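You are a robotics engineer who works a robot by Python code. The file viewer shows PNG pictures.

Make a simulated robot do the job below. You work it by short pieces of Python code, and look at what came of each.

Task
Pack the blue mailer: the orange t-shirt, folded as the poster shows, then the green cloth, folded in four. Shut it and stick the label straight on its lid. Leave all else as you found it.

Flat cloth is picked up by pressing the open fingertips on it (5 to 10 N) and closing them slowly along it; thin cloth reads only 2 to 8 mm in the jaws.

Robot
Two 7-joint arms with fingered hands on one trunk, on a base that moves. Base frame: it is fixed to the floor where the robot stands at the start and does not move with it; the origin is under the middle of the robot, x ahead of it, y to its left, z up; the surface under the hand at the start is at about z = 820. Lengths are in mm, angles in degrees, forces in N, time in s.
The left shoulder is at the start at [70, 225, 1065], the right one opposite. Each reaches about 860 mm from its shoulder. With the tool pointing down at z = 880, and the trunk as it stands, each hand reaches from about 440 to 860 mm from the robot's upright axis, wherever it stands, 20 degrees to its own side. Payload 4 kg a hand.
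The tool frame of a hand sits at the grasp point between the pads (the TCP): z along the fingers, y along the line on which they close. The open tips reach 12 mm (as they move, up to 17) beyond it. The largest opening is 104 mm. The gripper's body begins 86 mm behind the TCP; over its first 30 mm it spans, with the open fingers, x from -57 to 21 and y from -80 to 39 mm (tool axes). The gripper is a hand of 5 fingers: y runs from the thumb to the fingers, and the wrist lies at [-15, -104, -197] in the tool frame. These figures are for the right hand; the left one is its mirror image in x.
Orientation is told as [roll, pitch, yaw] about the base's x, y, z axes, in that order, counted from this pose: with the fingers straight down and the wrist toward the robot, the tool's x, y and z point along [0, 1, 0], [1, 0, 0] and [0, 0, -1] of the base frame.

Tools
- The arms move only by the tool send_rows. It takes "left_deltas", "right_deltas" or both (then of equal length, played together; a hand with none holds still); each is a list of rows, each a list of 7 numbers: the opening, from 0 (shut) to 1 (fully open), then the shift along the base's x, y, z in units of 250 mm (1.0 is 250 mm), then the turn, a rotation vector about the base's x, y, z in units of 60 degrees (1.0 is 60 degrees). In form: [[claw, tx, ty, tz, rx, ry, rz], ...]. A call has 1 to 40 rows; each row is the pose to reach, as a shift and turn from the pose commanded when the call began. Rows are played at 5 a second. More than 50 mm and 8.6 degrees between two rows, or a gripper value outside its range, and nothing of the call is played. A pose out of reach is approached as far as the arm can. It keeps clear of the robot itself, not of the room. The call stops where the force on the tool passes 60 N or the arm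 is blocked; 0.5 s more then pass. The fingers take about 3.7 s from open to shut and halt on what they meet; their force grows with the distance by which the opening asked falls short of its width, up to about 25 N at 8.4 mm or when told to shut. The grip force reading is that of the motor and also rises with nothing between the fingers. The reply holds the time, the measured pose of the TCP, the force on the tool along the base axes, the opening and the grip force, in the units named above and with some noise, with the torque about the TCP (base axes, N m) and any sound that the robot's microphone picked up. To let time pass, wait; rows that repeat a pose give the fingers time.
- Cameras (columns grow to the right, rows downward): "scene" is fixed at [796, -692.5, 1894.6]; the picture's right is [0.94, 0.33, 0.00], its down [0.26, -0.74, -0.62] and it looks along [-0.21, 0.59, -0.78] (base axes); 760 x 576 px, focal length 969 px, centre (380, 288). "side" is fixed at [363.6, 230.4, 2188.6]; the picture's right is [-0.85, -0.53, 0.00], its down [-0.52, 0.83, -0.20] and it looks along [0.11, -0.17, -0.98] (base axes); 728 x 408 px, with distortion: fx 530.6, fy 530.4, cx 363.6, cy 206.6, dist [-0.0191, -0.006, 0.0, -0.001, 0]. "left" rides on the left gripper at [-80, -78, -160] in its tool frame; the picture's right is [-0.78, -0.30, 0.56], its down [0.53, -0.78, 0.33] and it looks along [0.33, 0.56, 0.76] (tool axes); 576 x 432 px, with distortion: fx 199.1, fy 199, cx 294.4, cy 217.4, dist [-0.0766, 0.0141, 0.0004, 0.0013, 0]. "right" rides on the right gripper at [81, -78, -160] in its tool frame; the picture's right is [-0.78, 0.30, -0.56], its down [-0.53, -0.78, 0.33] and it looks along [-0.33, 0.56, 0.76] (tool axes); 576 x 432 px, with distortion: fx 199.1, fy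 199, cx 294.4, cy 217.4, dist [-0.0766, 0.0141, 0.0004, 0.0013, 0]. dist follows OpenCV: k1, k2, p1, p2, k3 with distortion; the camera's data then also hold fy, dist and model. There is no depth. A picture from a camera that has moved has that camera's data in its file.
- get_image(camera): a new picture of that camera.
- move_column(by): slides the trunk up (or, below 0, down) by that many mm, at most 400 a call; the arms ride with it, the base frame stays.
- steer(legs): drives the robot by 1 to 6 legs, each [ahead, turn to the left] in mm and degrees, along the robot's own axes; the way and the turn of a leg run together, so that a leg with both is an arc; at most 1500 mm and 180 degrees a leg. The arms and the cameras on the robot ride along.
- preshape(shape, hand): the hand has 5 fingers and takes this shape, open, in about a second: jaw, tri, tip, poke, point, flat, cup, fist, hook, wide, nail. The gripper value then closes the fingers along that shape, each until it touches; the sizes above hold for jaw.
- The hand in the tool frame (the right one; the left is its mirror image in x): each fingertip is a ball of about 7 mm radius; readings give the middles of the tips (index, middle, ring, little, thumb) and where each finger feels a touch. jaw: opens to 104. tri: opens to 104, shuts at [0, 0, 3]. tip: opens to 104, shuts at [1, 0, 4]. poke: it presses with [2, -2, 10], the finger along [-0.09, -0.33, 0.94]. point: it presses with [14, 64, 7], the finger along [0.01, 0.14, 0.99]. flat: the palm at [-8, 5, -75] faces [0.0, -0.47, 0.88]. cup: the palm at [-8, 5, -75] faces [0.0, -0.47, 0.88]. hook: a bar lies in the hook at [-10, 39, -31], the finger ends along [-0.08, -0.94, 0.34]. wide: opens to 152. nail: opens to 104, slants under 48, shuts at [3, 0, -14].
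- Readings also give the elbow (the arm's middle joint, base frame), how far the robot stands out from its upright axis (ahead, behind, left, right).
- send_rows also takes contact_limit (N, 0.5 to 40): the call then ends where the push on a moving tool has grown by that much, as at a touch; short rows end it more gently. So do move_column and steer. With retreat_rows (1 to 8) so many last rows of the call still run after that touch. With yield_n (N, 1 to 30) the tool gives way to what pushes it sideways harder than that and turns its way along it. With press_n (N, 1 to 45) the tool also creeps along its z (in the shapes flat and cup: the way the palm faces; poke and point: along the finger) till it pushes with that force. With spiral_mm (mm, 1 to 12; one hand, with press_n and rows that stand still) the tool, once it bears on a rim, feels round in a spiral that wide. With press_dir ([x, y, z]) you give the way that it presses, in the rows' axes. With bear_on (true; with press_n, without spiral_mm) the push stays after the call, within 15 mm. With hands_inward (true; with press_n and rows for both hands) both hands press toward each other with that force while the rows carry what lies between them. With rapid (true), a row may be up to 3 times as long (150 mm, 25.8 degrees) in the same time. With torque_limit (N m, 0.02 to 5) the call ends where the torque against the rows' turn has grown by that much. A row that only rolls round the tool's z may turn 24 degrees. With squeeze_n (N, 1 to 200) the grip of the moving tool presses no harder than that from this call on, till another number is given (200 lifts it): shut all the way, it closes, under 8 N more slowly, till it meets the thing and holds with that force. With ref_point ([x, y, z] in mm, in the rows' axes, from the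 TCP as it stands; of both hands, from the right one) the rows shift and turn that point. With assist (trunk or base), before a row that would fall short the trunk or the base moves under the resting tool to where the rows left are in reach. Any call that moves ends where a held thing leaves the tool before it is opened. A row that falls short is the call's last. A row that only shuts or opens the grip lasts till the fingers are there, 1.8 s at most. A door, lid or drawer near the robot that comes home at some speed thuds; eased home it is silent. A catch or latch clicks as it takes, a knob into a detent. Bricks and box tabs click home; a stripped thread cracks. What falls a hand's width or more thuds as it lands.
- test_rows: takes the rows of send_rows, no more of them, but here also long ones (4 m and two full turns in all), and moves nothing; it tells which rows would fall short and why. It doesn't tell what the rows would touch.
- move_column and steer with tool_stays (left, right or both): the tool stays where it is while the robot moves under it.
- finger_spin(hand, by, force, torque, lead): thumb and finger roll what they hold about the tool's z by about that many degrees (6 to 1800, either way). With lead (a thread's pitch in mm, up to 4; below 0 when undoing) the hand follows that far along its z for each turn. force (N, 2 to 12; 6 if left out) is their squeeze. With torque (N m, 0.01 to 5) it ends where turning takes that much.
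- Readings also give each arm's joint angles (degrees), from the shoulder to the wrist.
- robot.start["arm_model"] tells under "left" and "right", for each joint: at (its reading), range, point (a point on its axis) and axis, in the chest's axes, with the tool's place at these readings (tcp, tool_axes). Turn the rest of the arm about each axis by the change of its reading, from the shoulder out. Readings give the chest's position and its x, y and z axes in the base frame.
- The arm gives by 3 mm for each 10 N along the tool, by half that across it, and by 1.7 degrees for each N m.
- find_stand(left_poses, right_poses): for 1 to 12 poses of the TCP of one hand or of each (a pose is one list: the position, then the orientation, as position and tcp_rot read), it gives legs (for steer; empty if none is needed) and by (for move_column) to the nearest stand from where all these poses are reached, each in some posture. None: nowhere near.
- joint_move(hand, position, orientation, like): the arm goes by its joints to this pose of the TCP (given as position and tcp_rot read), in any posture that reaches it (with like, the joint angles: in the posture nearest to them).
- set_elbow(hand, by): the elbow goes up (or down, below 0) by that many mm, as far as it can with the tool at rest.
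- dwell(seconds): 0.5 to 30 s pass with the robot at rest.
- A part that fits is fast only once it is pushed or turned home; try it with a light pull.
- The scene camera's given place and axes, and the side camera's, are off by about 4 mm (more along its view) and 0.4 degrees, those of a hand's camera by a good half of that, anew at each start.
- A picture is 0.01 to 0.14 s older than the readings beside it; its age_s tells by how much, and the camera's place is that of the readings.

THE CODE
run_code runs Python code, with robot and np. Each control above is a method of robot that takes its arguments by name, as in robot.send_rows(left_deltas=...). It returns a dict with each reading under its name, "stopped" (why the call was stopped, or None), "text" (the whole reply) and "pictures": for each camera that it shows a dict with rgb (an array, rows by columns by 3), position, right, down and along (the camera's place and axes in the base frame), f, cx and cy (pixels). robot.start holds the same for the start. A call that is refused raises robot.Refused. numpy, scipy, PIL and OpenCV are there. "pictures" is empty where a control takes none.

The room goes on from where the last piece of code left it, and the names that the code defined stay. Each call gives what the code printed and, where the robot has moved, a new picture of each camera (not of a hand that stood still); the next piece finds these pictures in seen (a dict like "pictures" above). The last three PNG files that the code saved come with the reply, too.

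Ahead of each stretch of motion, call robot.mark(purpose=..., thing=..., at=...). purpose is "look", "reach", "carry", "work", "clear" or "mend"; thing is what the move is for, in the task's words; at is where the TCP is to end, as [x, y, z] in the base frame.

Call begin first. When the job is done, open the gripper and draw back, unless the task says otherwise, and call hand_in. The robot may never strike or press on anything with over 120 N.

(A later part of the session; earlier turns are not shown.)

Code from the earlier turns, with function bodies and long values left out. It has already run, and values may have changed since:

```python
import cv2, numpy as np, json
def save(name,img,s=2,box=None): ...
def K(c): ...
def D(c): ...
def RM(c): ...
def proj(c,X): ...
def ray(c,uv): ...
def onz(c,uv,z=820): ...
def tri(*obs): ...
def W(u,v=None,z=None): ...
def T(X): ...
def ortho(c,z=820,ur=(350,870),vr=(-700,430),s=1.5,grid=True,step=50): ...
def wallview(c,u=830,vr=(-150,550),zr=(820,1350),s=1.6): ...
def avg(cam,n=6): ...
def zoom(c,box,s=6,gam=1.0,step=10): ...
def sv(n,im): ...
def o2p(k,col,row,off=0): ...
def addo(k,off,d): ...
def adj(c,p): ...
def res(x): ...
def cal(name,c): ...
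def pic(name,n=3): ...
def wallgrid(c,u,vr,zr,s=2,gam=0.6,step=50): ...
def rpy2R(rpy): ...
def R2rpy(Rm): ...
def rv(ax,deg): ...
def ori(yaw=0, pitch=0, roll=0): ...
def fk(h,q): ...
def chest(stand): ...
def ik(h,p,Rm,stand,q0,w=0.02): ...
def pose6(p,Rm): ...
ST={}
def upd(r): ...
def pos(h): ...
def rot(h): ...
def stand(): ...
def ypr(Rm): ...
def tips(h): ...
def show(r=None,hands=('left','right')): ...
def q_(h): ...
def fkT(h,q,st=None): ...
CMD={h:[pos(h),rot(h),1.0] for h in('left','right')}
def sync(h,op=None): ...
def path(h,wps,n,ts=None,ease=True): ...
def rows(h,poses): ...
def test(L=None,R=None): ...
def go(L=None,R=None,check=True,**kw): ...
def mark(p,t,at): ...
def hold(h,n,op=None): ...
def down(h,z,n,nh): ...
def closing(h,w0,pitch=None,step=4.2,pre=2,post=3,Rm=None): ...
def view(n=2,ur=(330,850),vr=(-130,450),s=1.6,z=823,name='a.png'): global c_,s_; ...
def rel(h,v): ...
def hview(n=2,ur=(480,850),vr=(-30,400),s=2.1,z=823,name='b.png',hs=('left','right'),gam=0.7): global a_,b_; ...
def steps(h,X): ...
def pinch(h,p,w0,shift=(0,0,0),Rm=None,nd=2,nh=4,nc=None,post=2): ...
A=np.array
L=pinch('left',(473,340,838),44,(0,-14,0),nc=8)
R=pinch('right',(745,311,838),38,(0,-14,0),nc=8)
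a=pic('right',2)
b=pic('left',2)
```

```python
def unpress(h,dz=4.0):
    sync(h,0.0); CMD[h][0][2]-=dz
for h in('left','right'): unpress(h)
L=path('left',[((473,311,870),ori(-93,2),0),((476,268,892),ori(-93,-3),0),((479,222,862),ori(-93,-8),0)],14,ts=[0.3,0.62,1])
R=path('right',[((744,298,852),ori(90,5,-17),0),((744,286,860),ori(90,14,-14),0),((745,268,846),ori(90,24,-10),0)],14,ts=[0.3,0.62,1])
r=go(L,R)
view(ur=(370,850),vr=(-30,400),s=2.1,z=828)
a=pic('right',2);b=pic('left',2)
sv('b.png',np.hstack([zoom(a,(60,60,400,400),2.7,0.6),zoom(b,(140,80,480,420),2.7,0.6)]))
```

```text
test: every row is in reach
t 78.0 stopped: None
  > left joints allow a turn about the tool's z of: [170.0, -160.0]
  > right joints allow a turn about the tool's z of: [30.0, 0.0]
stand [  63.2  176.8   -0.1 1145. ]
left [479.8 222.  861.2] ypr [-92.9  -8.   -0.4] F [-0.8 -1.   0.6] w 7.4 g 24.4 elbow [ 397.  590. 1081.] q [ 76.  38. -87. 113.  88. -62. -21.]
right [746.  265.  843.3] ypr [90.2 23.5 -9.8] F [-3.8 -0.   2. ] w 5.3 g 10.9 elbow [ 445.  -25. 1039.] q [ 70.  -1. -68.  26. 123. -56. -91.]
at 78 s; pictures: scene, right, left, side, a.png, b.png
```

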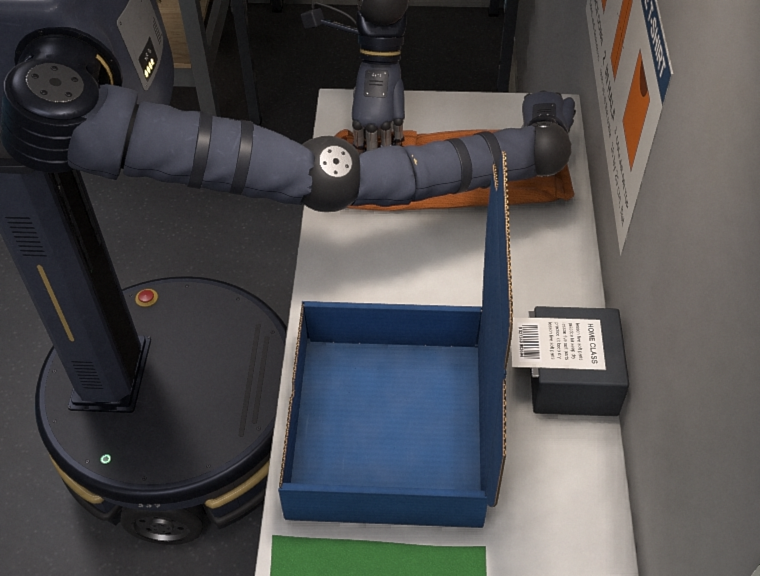

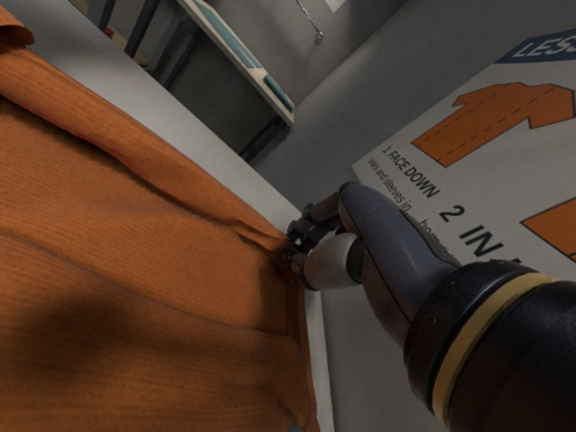

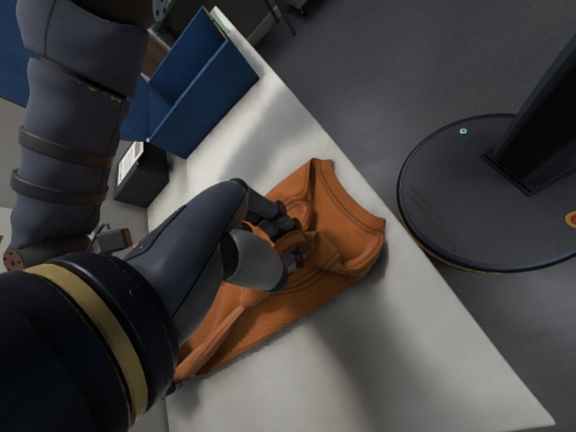

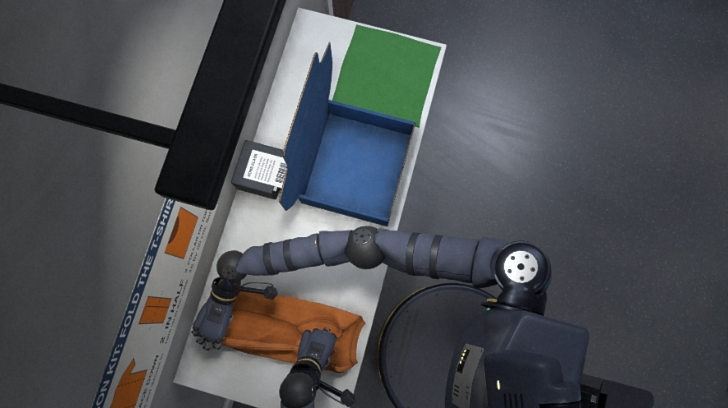

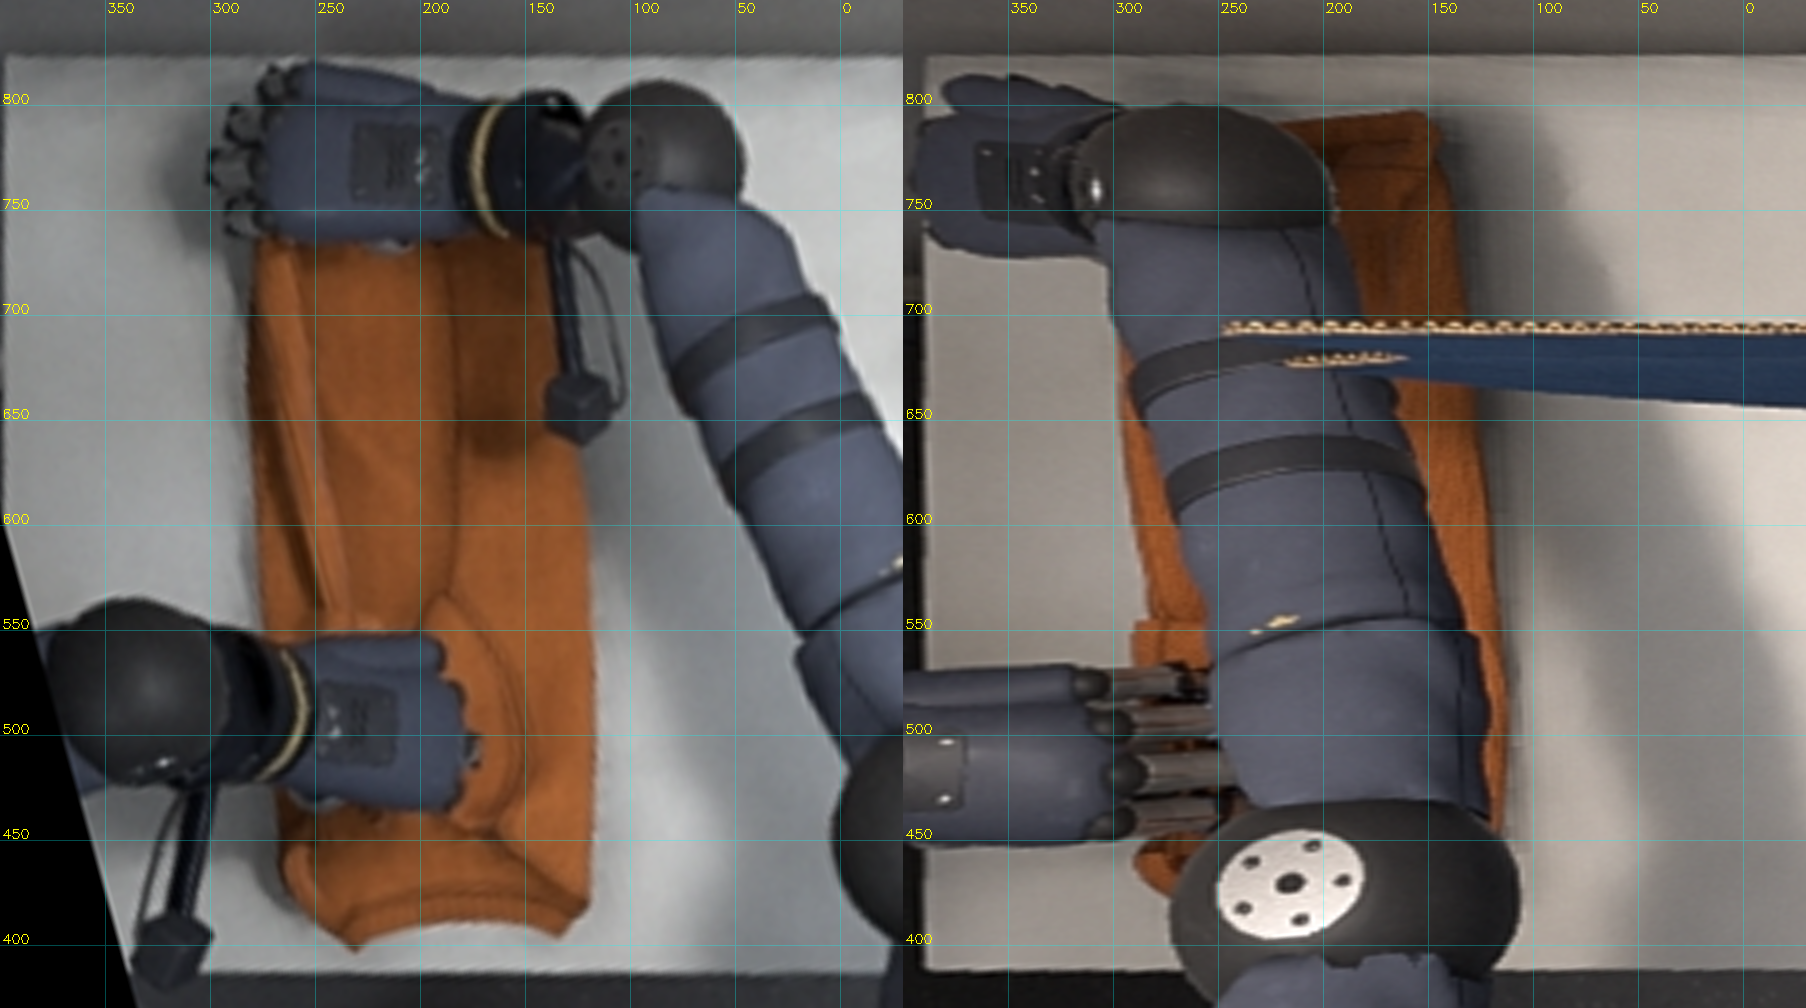

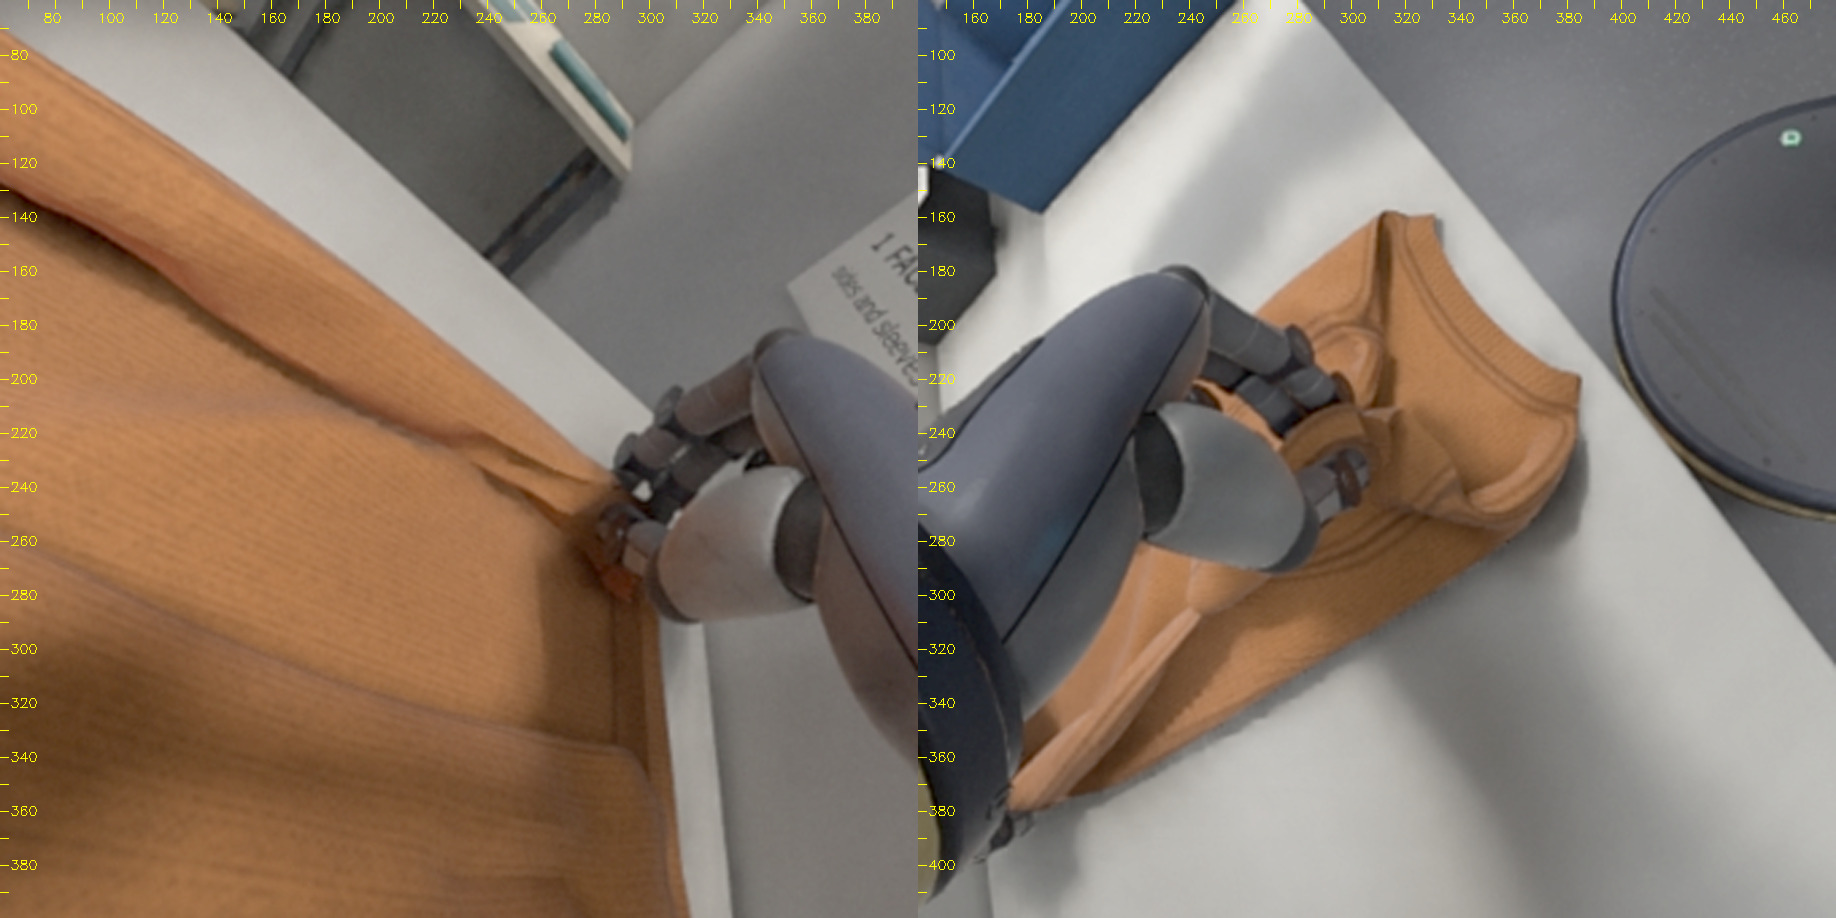

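```python
for h in('left','right'): sync(h,0.0)
R=[(A([746,265,840.]),ori(90,23,-10),0),(A([746,265,838.]),ori(90,22,-10),0),(A([746,264,838.]),ori(90,21,-10),12/104),(A([746,260,839.]),ori(90,19,-10),17/104),(A([746,253,840.]),ori(90,16,-10),20/104),(A([746,244,841.]),ori(90,13,-10),20/104),
   (A([746,234,842.]),ori(90,10,-10),20/104),(A([745,225,845.]),ori(90,8,-10),20/104),(A([743,216,857.]),ori(88,7,-10),24/104),(A([738,205,878.]),ori(83,7,-10),28/104),(A([730,190,902.]),ori(76,7,-10),32/104),(A([720,172,925.]),ori(69,7,-10),36/104)]
L=[(A([480,220,855.]),ori(-93,-7),0),(A([480,219,850.]),ori(-93,-5),0),(A([480,217,850.]),ori(-93,-2),14/104),(A([480,213,851.]),ori(-93,2),20/104),(A([480,206,852.]),ori(-93,6),25/104),(A([480,197,854.]),ori(-93,10),25/104),
   (A([481,188,855.]),ori(-93,14),25/104),(A([481,180,858.]),ori(-93,16),25/104),(A([482,178,870.]),ori(-92,16),25/104),(A([486,190,892.]),ori(-88,14),28/104),(A([492,215,915.]),ori(-82,12),32/104),(A([500,245,935.]),ori(-76,10),36/104)]
print(steps('left',L),steps('right',R))
mark('clear','orange t-shirt',(500,245,935))
r=go(L,R)
view(ur=(370,850),vr=(-30,400),s=2.1,z=830)
hview(ur=(370,850),vr=(-30,400),s=2.1,z=830)
```

```text
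(np.float64(36.9), np.float64(6.3)) (np.float64(30.9), np.float64(7.0))
test: every row is in reach
t 81.6 stopped: None
  > left joints allow a turn about the tool's z of: [180.0, -150.0]
  > right joints allow a turn about the tool's z of: [10.0, -60.0]
stand [  63.3  176.8   -0.1 1147.5]
left [499.1 245.  936. ] ypr [-76.1   9.9   0.4] F [ 0.5 -1.5  0.1] w 36.2 g 0.1 elbow [ 336.  656. 1093.] q [ 74.  54. -78. 122.  90. -48. -13.]
right [720.2 171.6 925.1] ypr [68.8  7.  -9.8] F [-0.1  1.6 -1.5] w 35.8 g 0.1 elbow [ 443. -164. 1135.] q [ 88.  24. -94.  74.  98. -41. -26.]
at 82 s; pictures: scene, right, left, side, a.png, b.png
```

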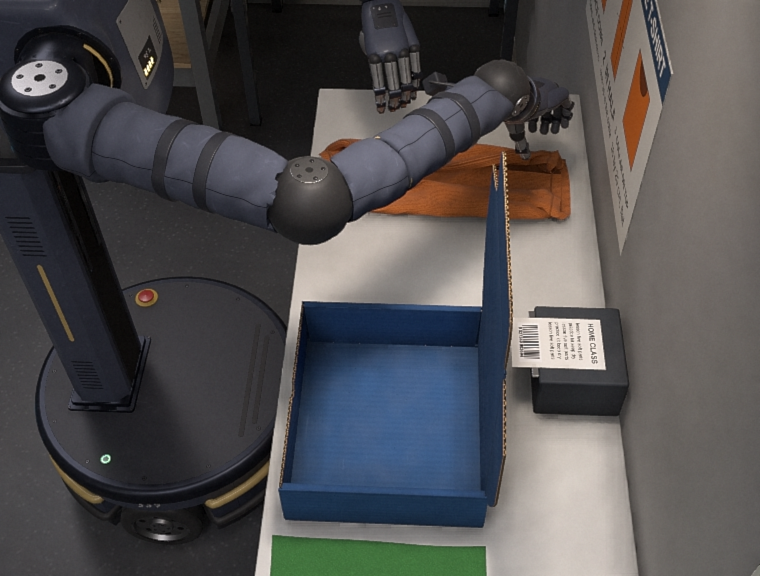

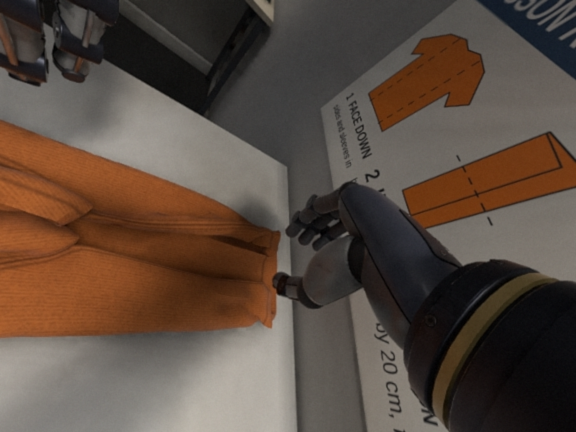

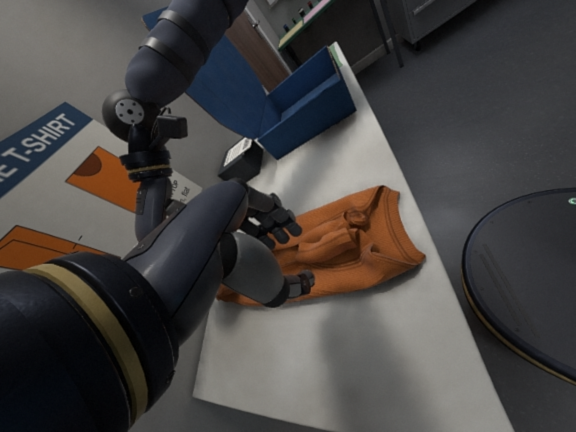

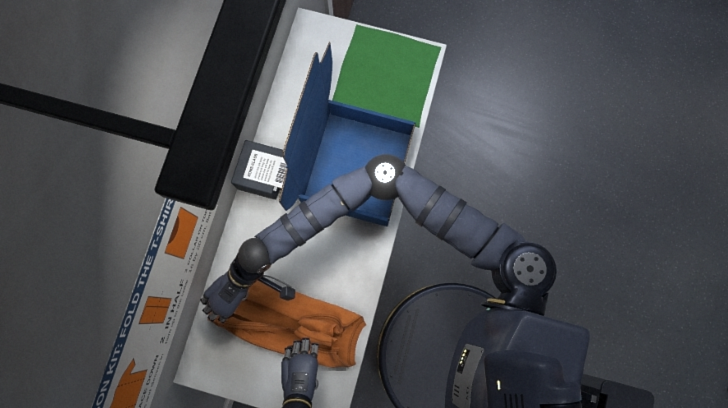

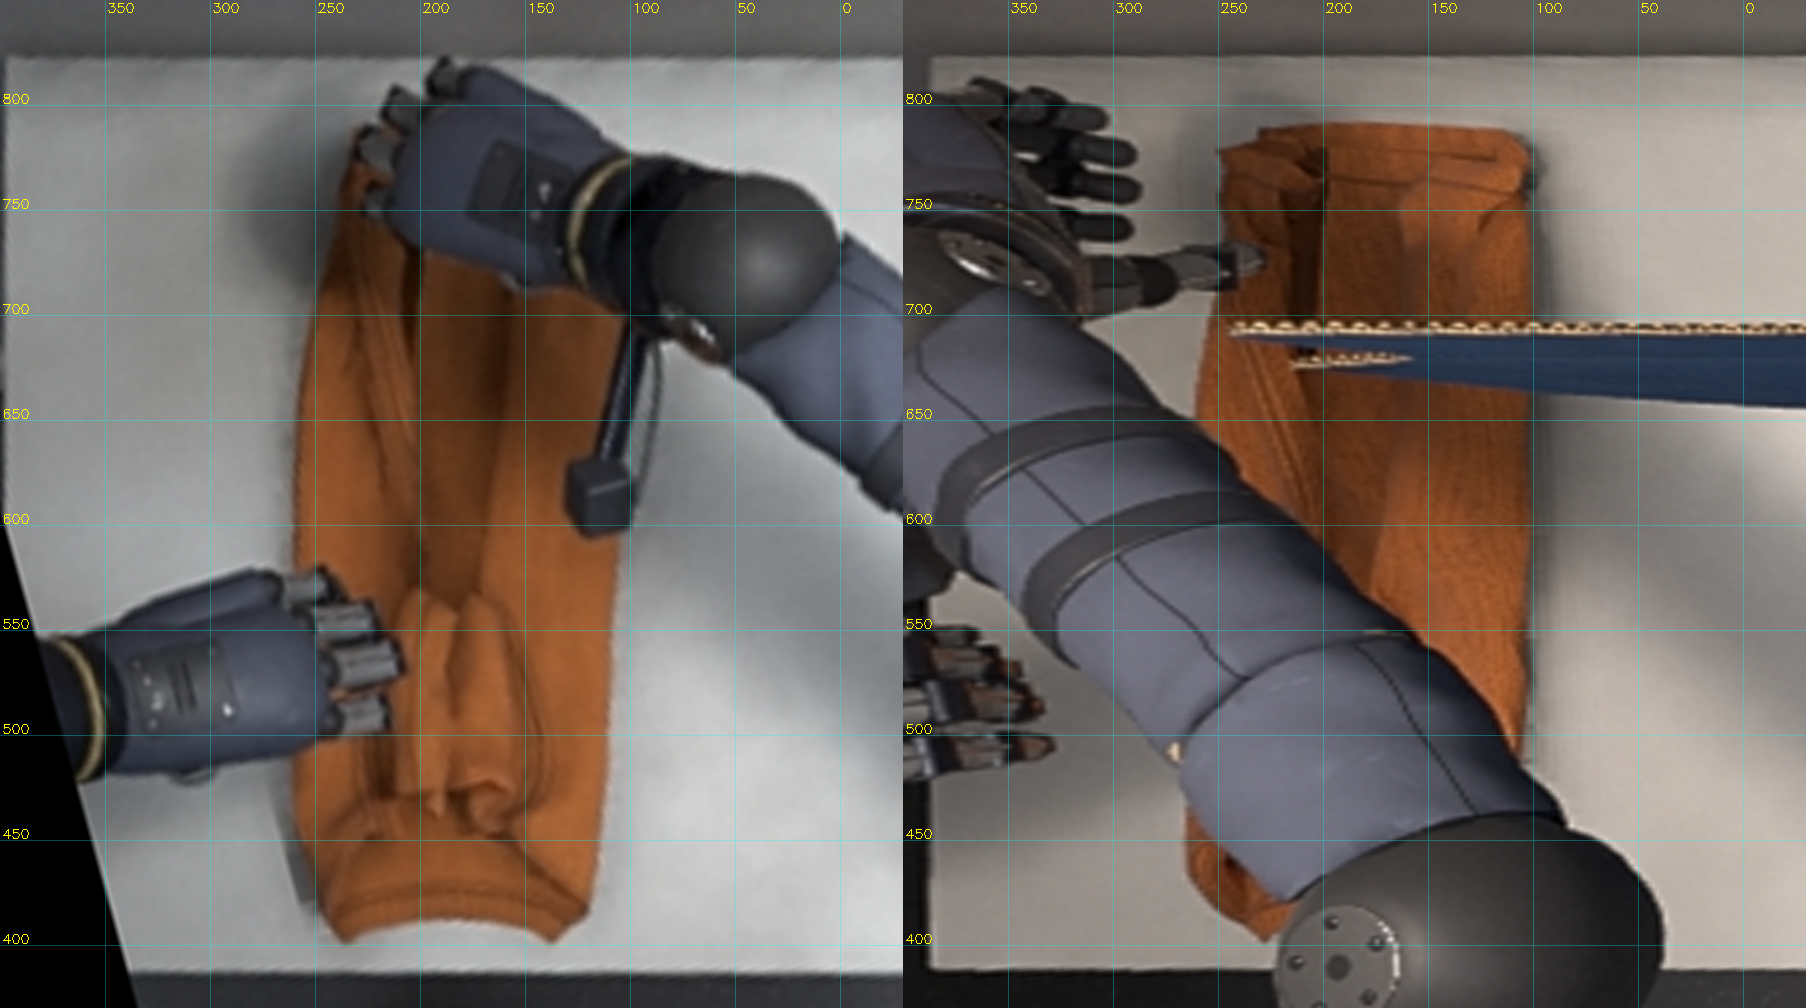

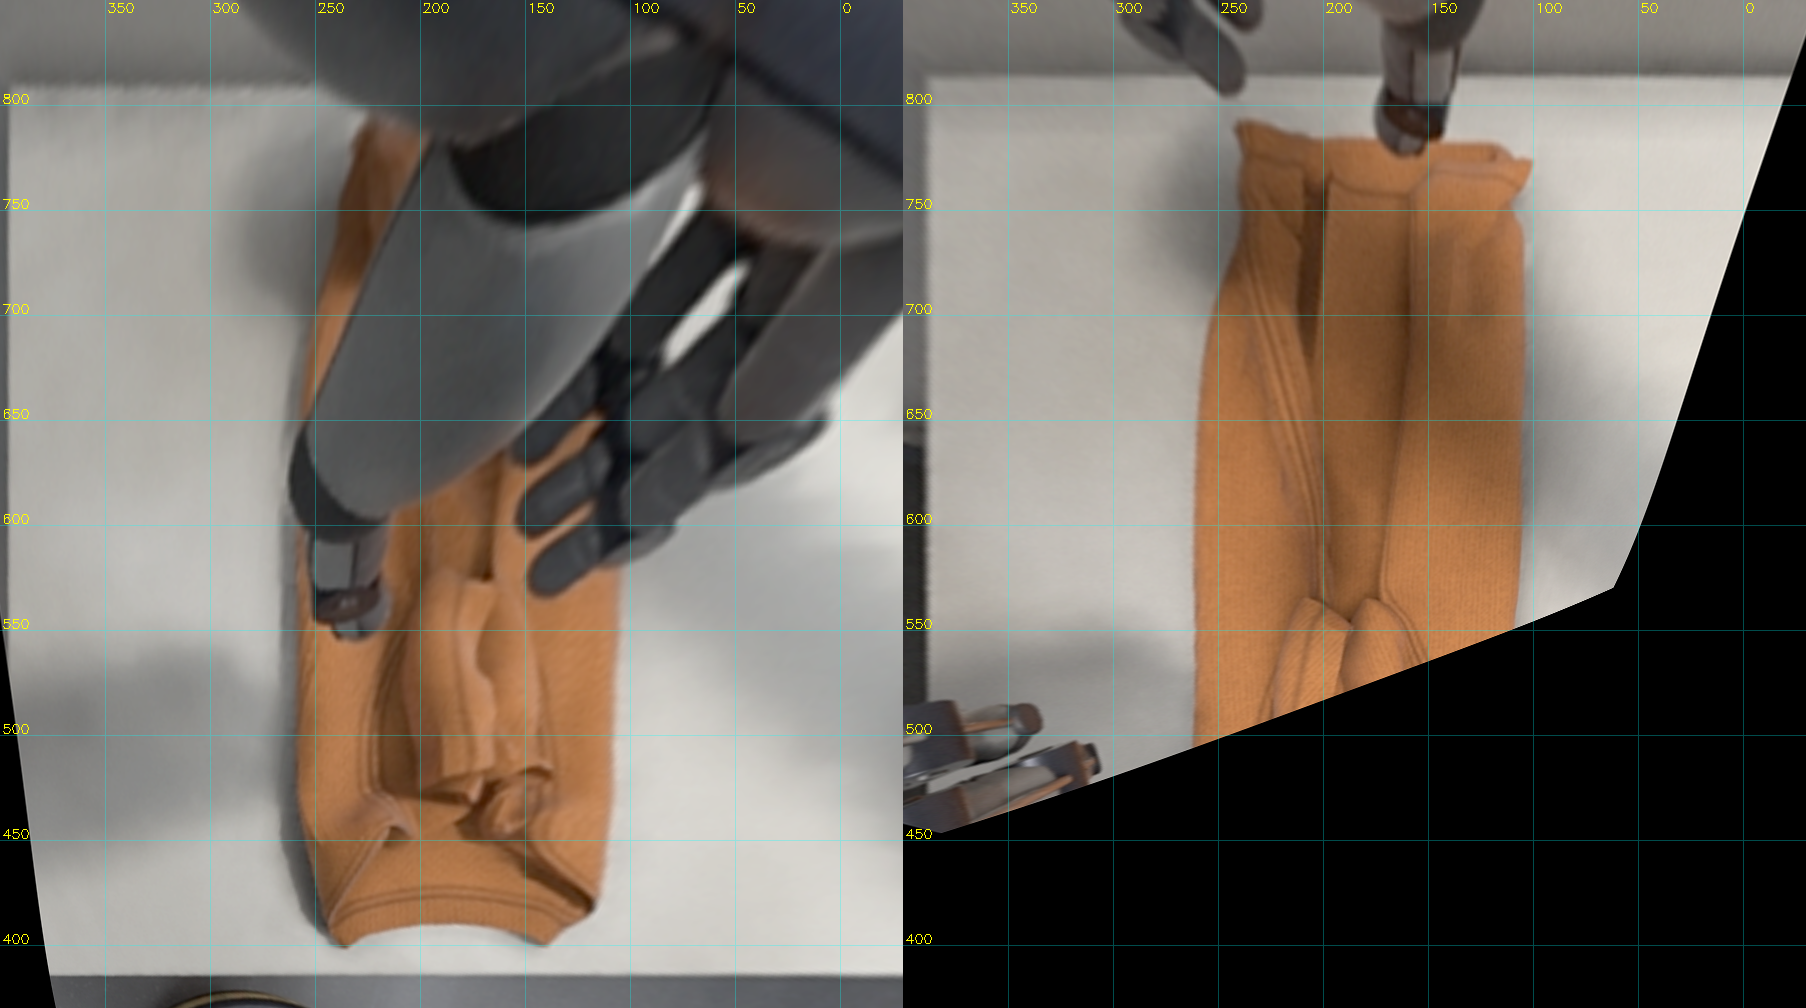

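```python
a=pic('right',4);b=pic('left',4)
sv('a.png',zoom(a,(0,110,320,350),5,0.6))
sv('b.png',zoom(b,(250,160,450,320),8,0.6))
sv('c.png',zoom(s_,(200,260,380,390),9,0.7))
```

```text
at 82 s; pictures: a.png, b.png, c.png
```

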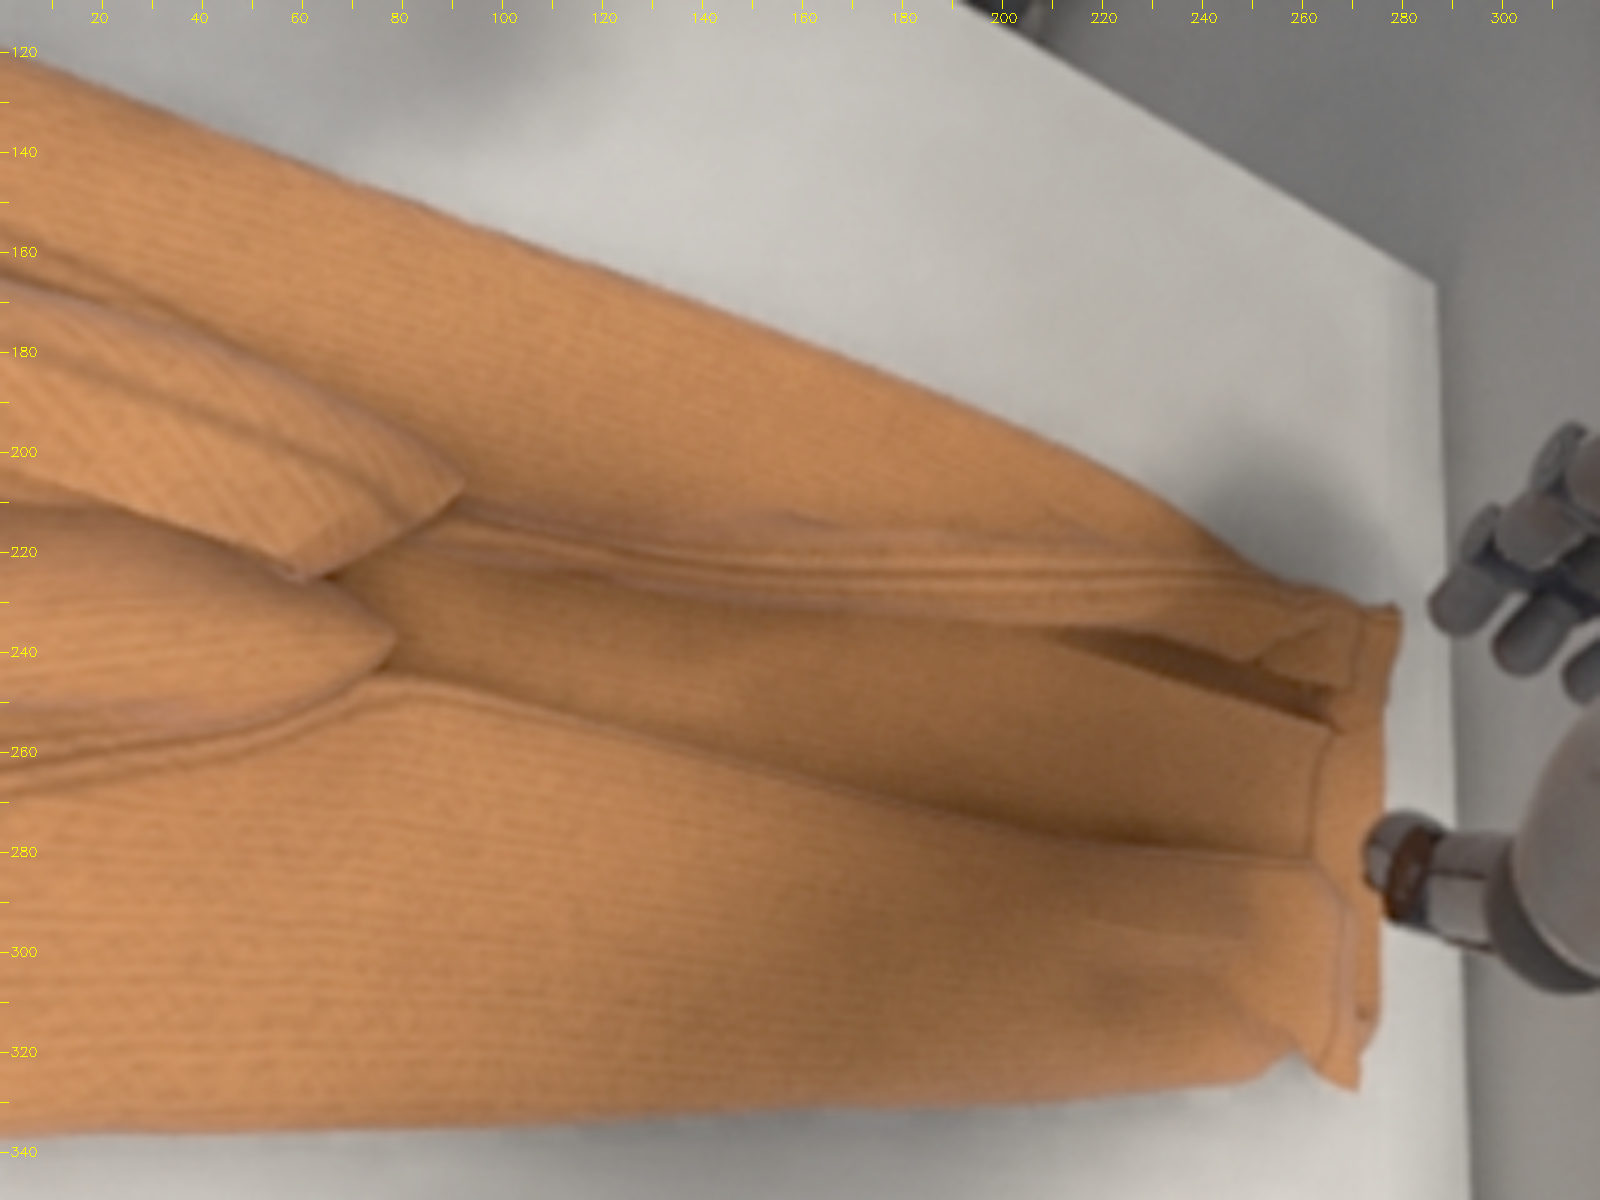

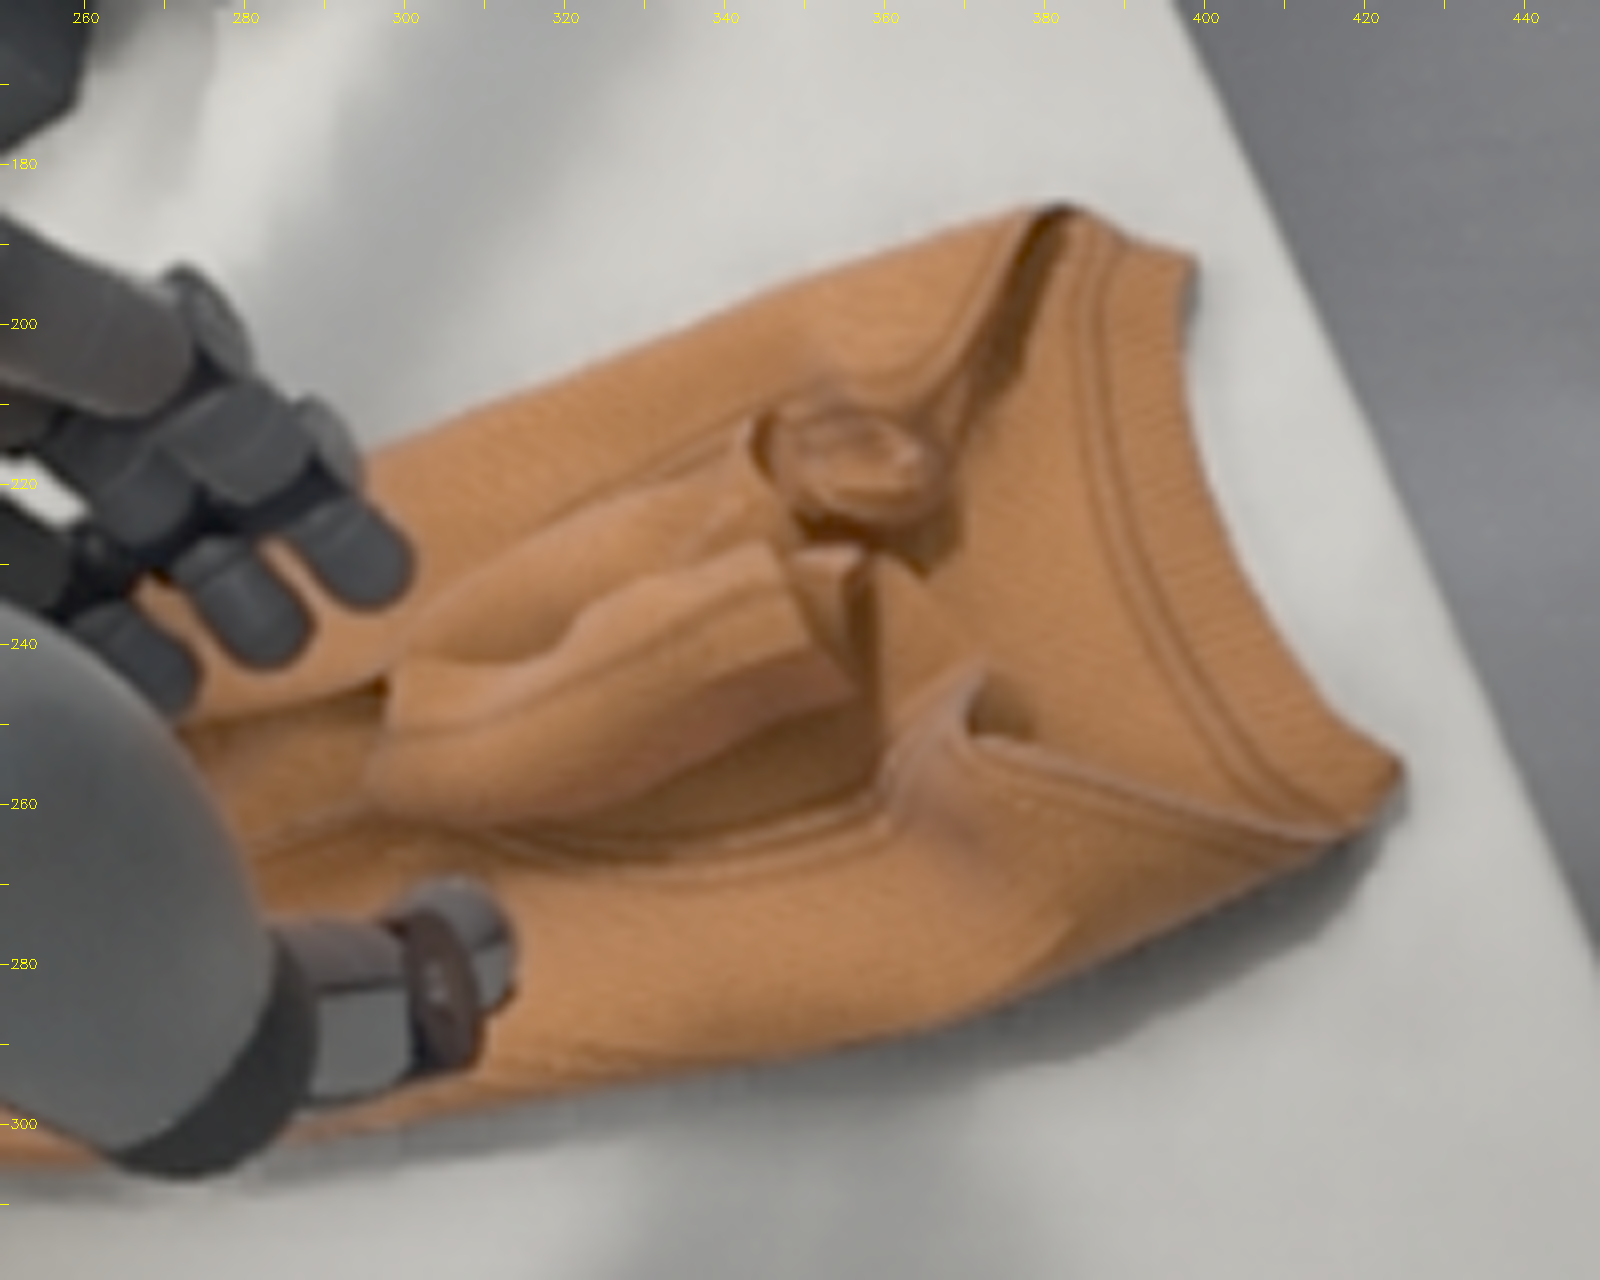

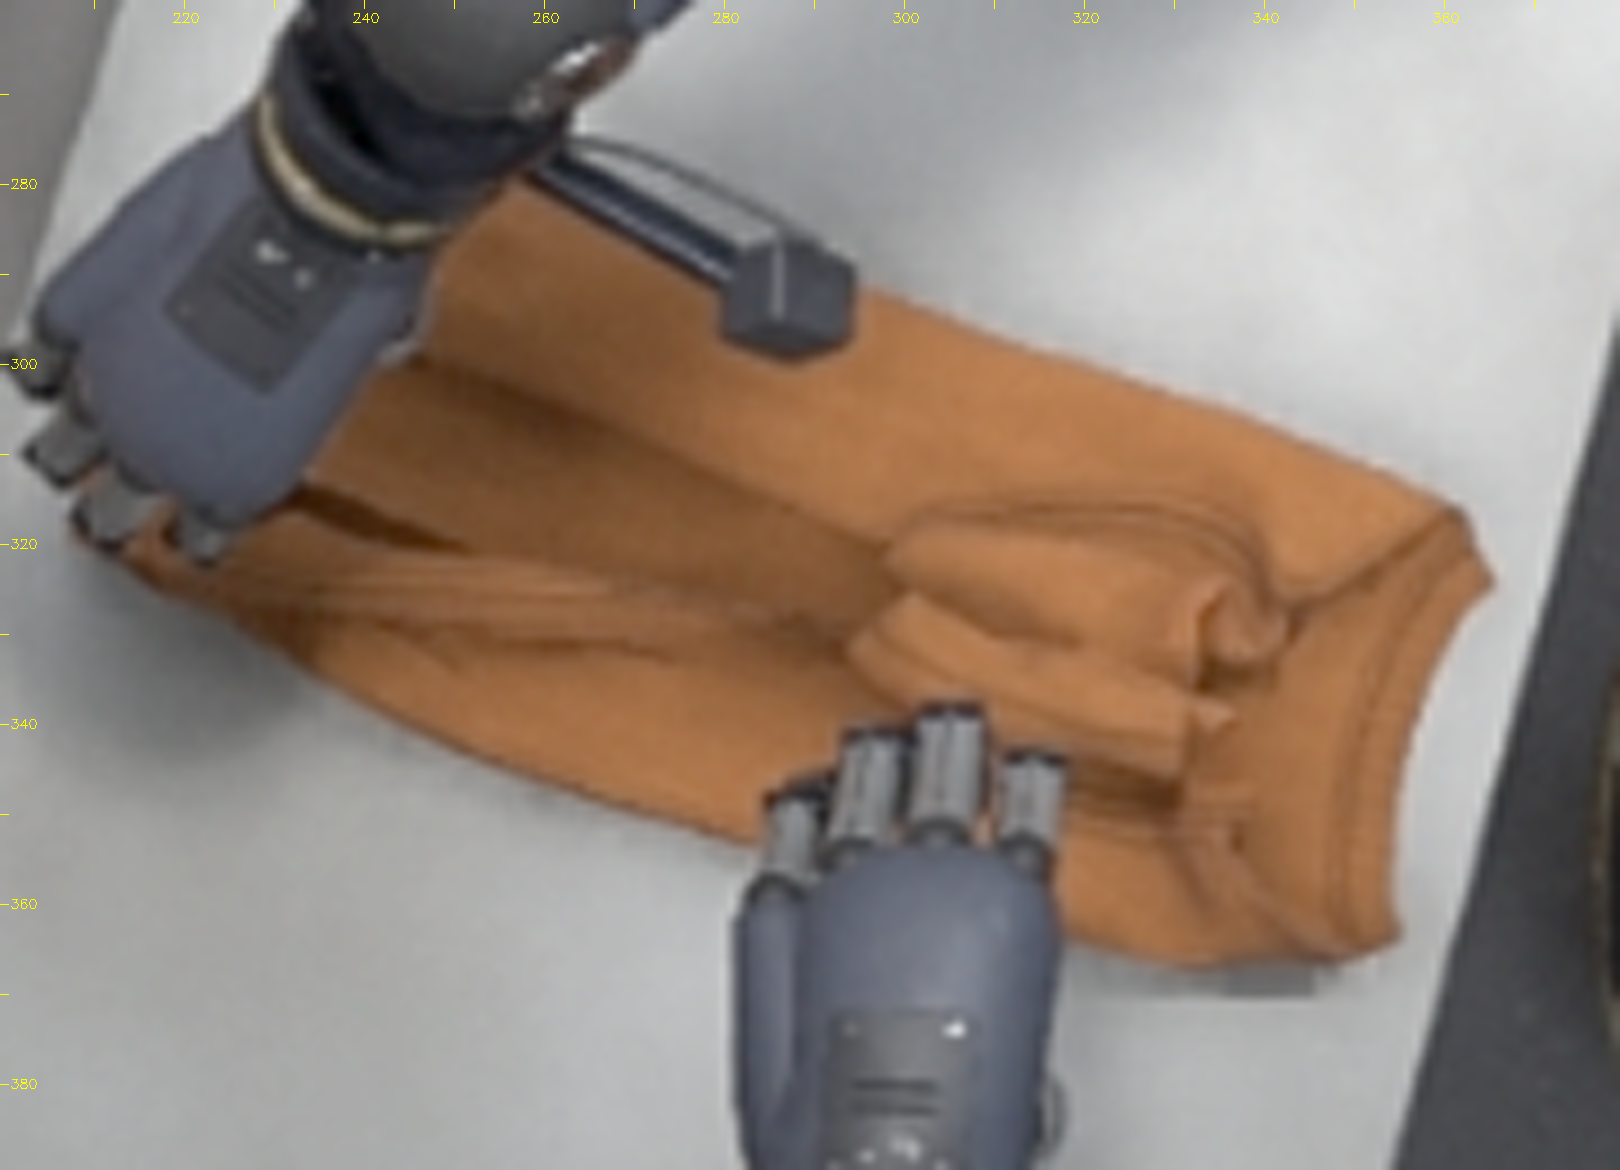

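```python
def t3(*o):
    X,e=tri(*o); print(T(X),e); return T(X)
t3((b,(356.5,246)),(s_,(331,345.5)))
t3((b,(345,227.5)),(s_,(331.5,336.5)))
t3((b,(343,212)),(s_,(334.5,324)))
t3((a,(93,206)),(s_,(293.5,331)),(b,(295,259)))
t3((a,(79,237)),(s_,(298,322)))
t3((b,(372,241.5)),(s_,(338.5,349)))
t3((b,(425,255.5)),(s_,(355,363.5)))
t3((b,(399,192)),(s_,(365.5,324.5)))
t3((a,(279,231)),(c_,onz and proj(c_,W(778,249,830))[0]))
t3((a,(271,327.5)),(c_,proj(c_,W(773,101,830))[0]))
```

```text
[469.6 208.5 844.9] [0.6, 0.6]
[474.  186.8 862.1] [0.1, 0.1]
[475.6 156.4 854.9] [0.0, 0.0]
[567.9 201.  847.6] [1.4, 1.7, 0.9]
[565.9 176.7 839.9] [0.6, 0.6]
[448.7 211.2 849.5] [1.3, 1.3]
[400.1 235.8 827.8] [1.3, 1.3]
[400.4 137.7 825.6] [0.9, 0.9]
[775.1 232.2 846.5] [0.7, 0.7]
[773.  100.6 830.5] [0.1, 0.1]
at 82 s; pictures: none, as the robot has not moved
```

```python
mark('reach','orange t-shirt',(510,190,780))
r=robot.preshape(shape='flat',hand='left'); show(r,['left'])
print(np.array(ST['left_fingertips']),ST['left_gripper_width'])
tp=np.array(ST['left_fingertips']); nrm=np.array([0,-0.47,0.88]);nrm/=np.linalg.norm(nrm)
print((tp-[8,5,-75])@nrm,(tp-[8,5,-75])@np.array([0,0.88,0.47]))
```

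```text
t 82.5 stopped: None
stand [  63.2  176.7   -0.1 1147.5]
left [498.7 245.  935.9] ypr [-76.1   9.9   0.4] F [ 0.4 -1.4  0.3] w 96.0 g 0.1 elbow [ 336.  656. 1093.] q [ 74.  54. -78. 122.  90. -48. -13.]
[[-12.   94.1 -23.1]
 [ 10.4  98.4 -12.8]
 [ 31.7  94.4 -19.6]
 [ 53.6  69.  -29.8]
 [-47.8  52.7 -45.2]] 96.0
[ 3.8 10.9  6.7  9.7  3.8] [102.8 111.4 104.7  77.6  56. ]
at 83 s; pictures: scene, left, side
```

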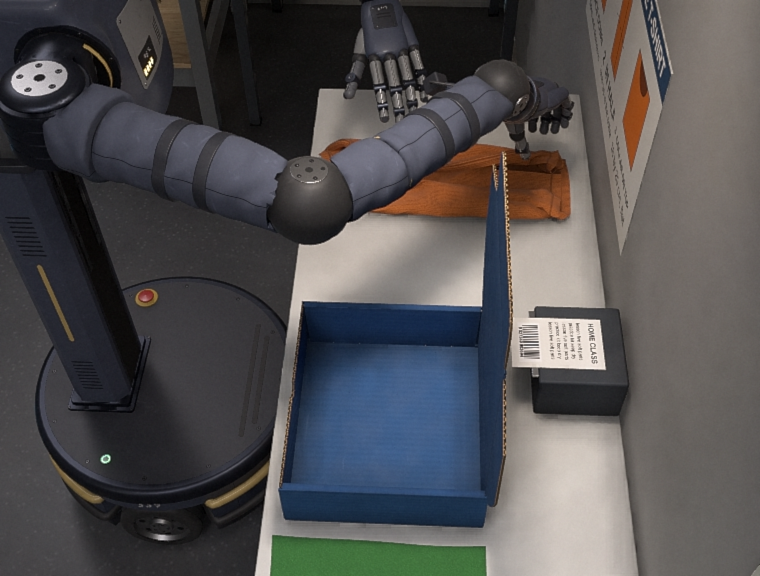

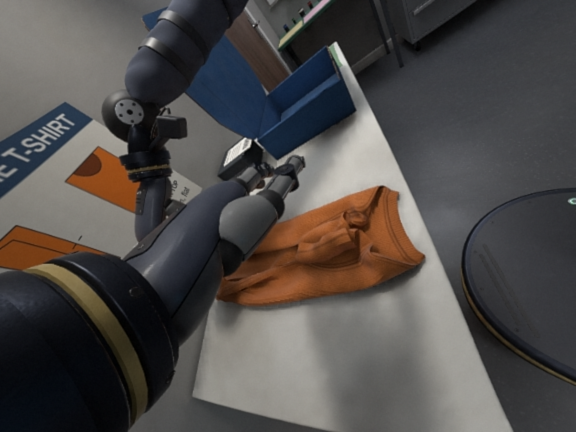

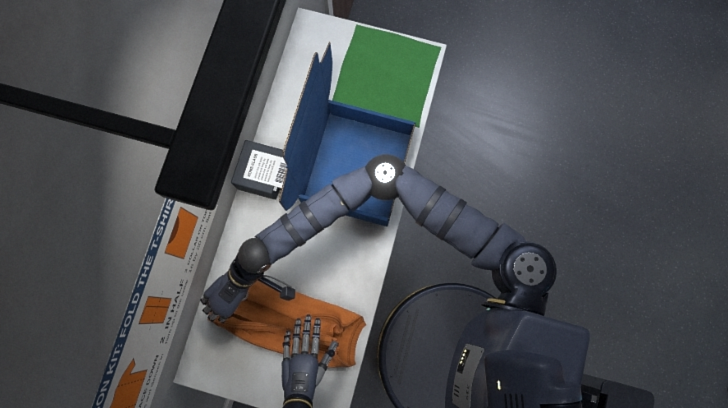

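```python
sync('left',1.0)
PALM={'left':A([8,5,-75.]),'right':A([-8,5,-75.])}
def at(h,p,Rm,off): return A(p,float)-T(Rm@A(off,float))
Rf=ori(-90,28)
Rh=ori(-85,22)
L=path('left',[(at('left',(505,212,915),Rh,PALM['left']),Rh,104),(at('left',(508,194,858),Rf,PALM['left']),Rf,104)],14,ts=[0.62,1])
R=path('right',[((728,176,900),ori(22,2,-3),46),((753,178,858),ori(0,-1,0),46)],14,ts=[0.65,1])
print(steps('left',L),steps('right',R),L[-1][0])
mark('work','orange t-shirt',L[-1][0])
r=go(L,R)
print(tips('left'),tips('right'))
hview(ur=(560,850),vr=(60,320),s=3,z=828,hs=('right',))
```

```text
(np.float64(15.4), np.float64(2.2)) (np.float64(10.8), np.float64(6.6)) [500.  163.2 789.4]
test: every row is in reach
t 86.5 stopped: None
  > left joints allow a turn about the tool's z of: [150.0, -20.0]
  > right joints allow a turn about the tool's z of: [50.0, -80.0]
stand [  63.2  176.8   -0.1 1144.2]
left [501.5 163.3 789.4] ypr [-89.7  27.8  -0.4] F [-0.9 -1.2  1.2] w 0.0 g 0.0 elbow [333. 593. 964.] q [ 47.  39. -73.  98. 112. -37. -66.]
right [753.2 177.3 857.5] ypr [-0.2 -1.3 -0. ] F [-3.3  0.1 -1.3] w 45.5 g 0.2 elbow [ 462.  -70. 1135.] q [  90.    7. -107.   62.   63.  -58.   69.]
[[489.9  89.3 857.2]
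 [512.1  79.  855.8]
 [533.9  88.  855.7]
 [556.8 114.4 856.6]
 [460.4 136.3 857.6]] [[783.4 183.2 853.8]
 [783.1 165.6 852.1]
 [782.9 150.  857.1]
 [785.2 134.  868.9]
 [723.1 177.2 855. ]]
at 87 s; pictures: scene, right, left, side, b.png
```

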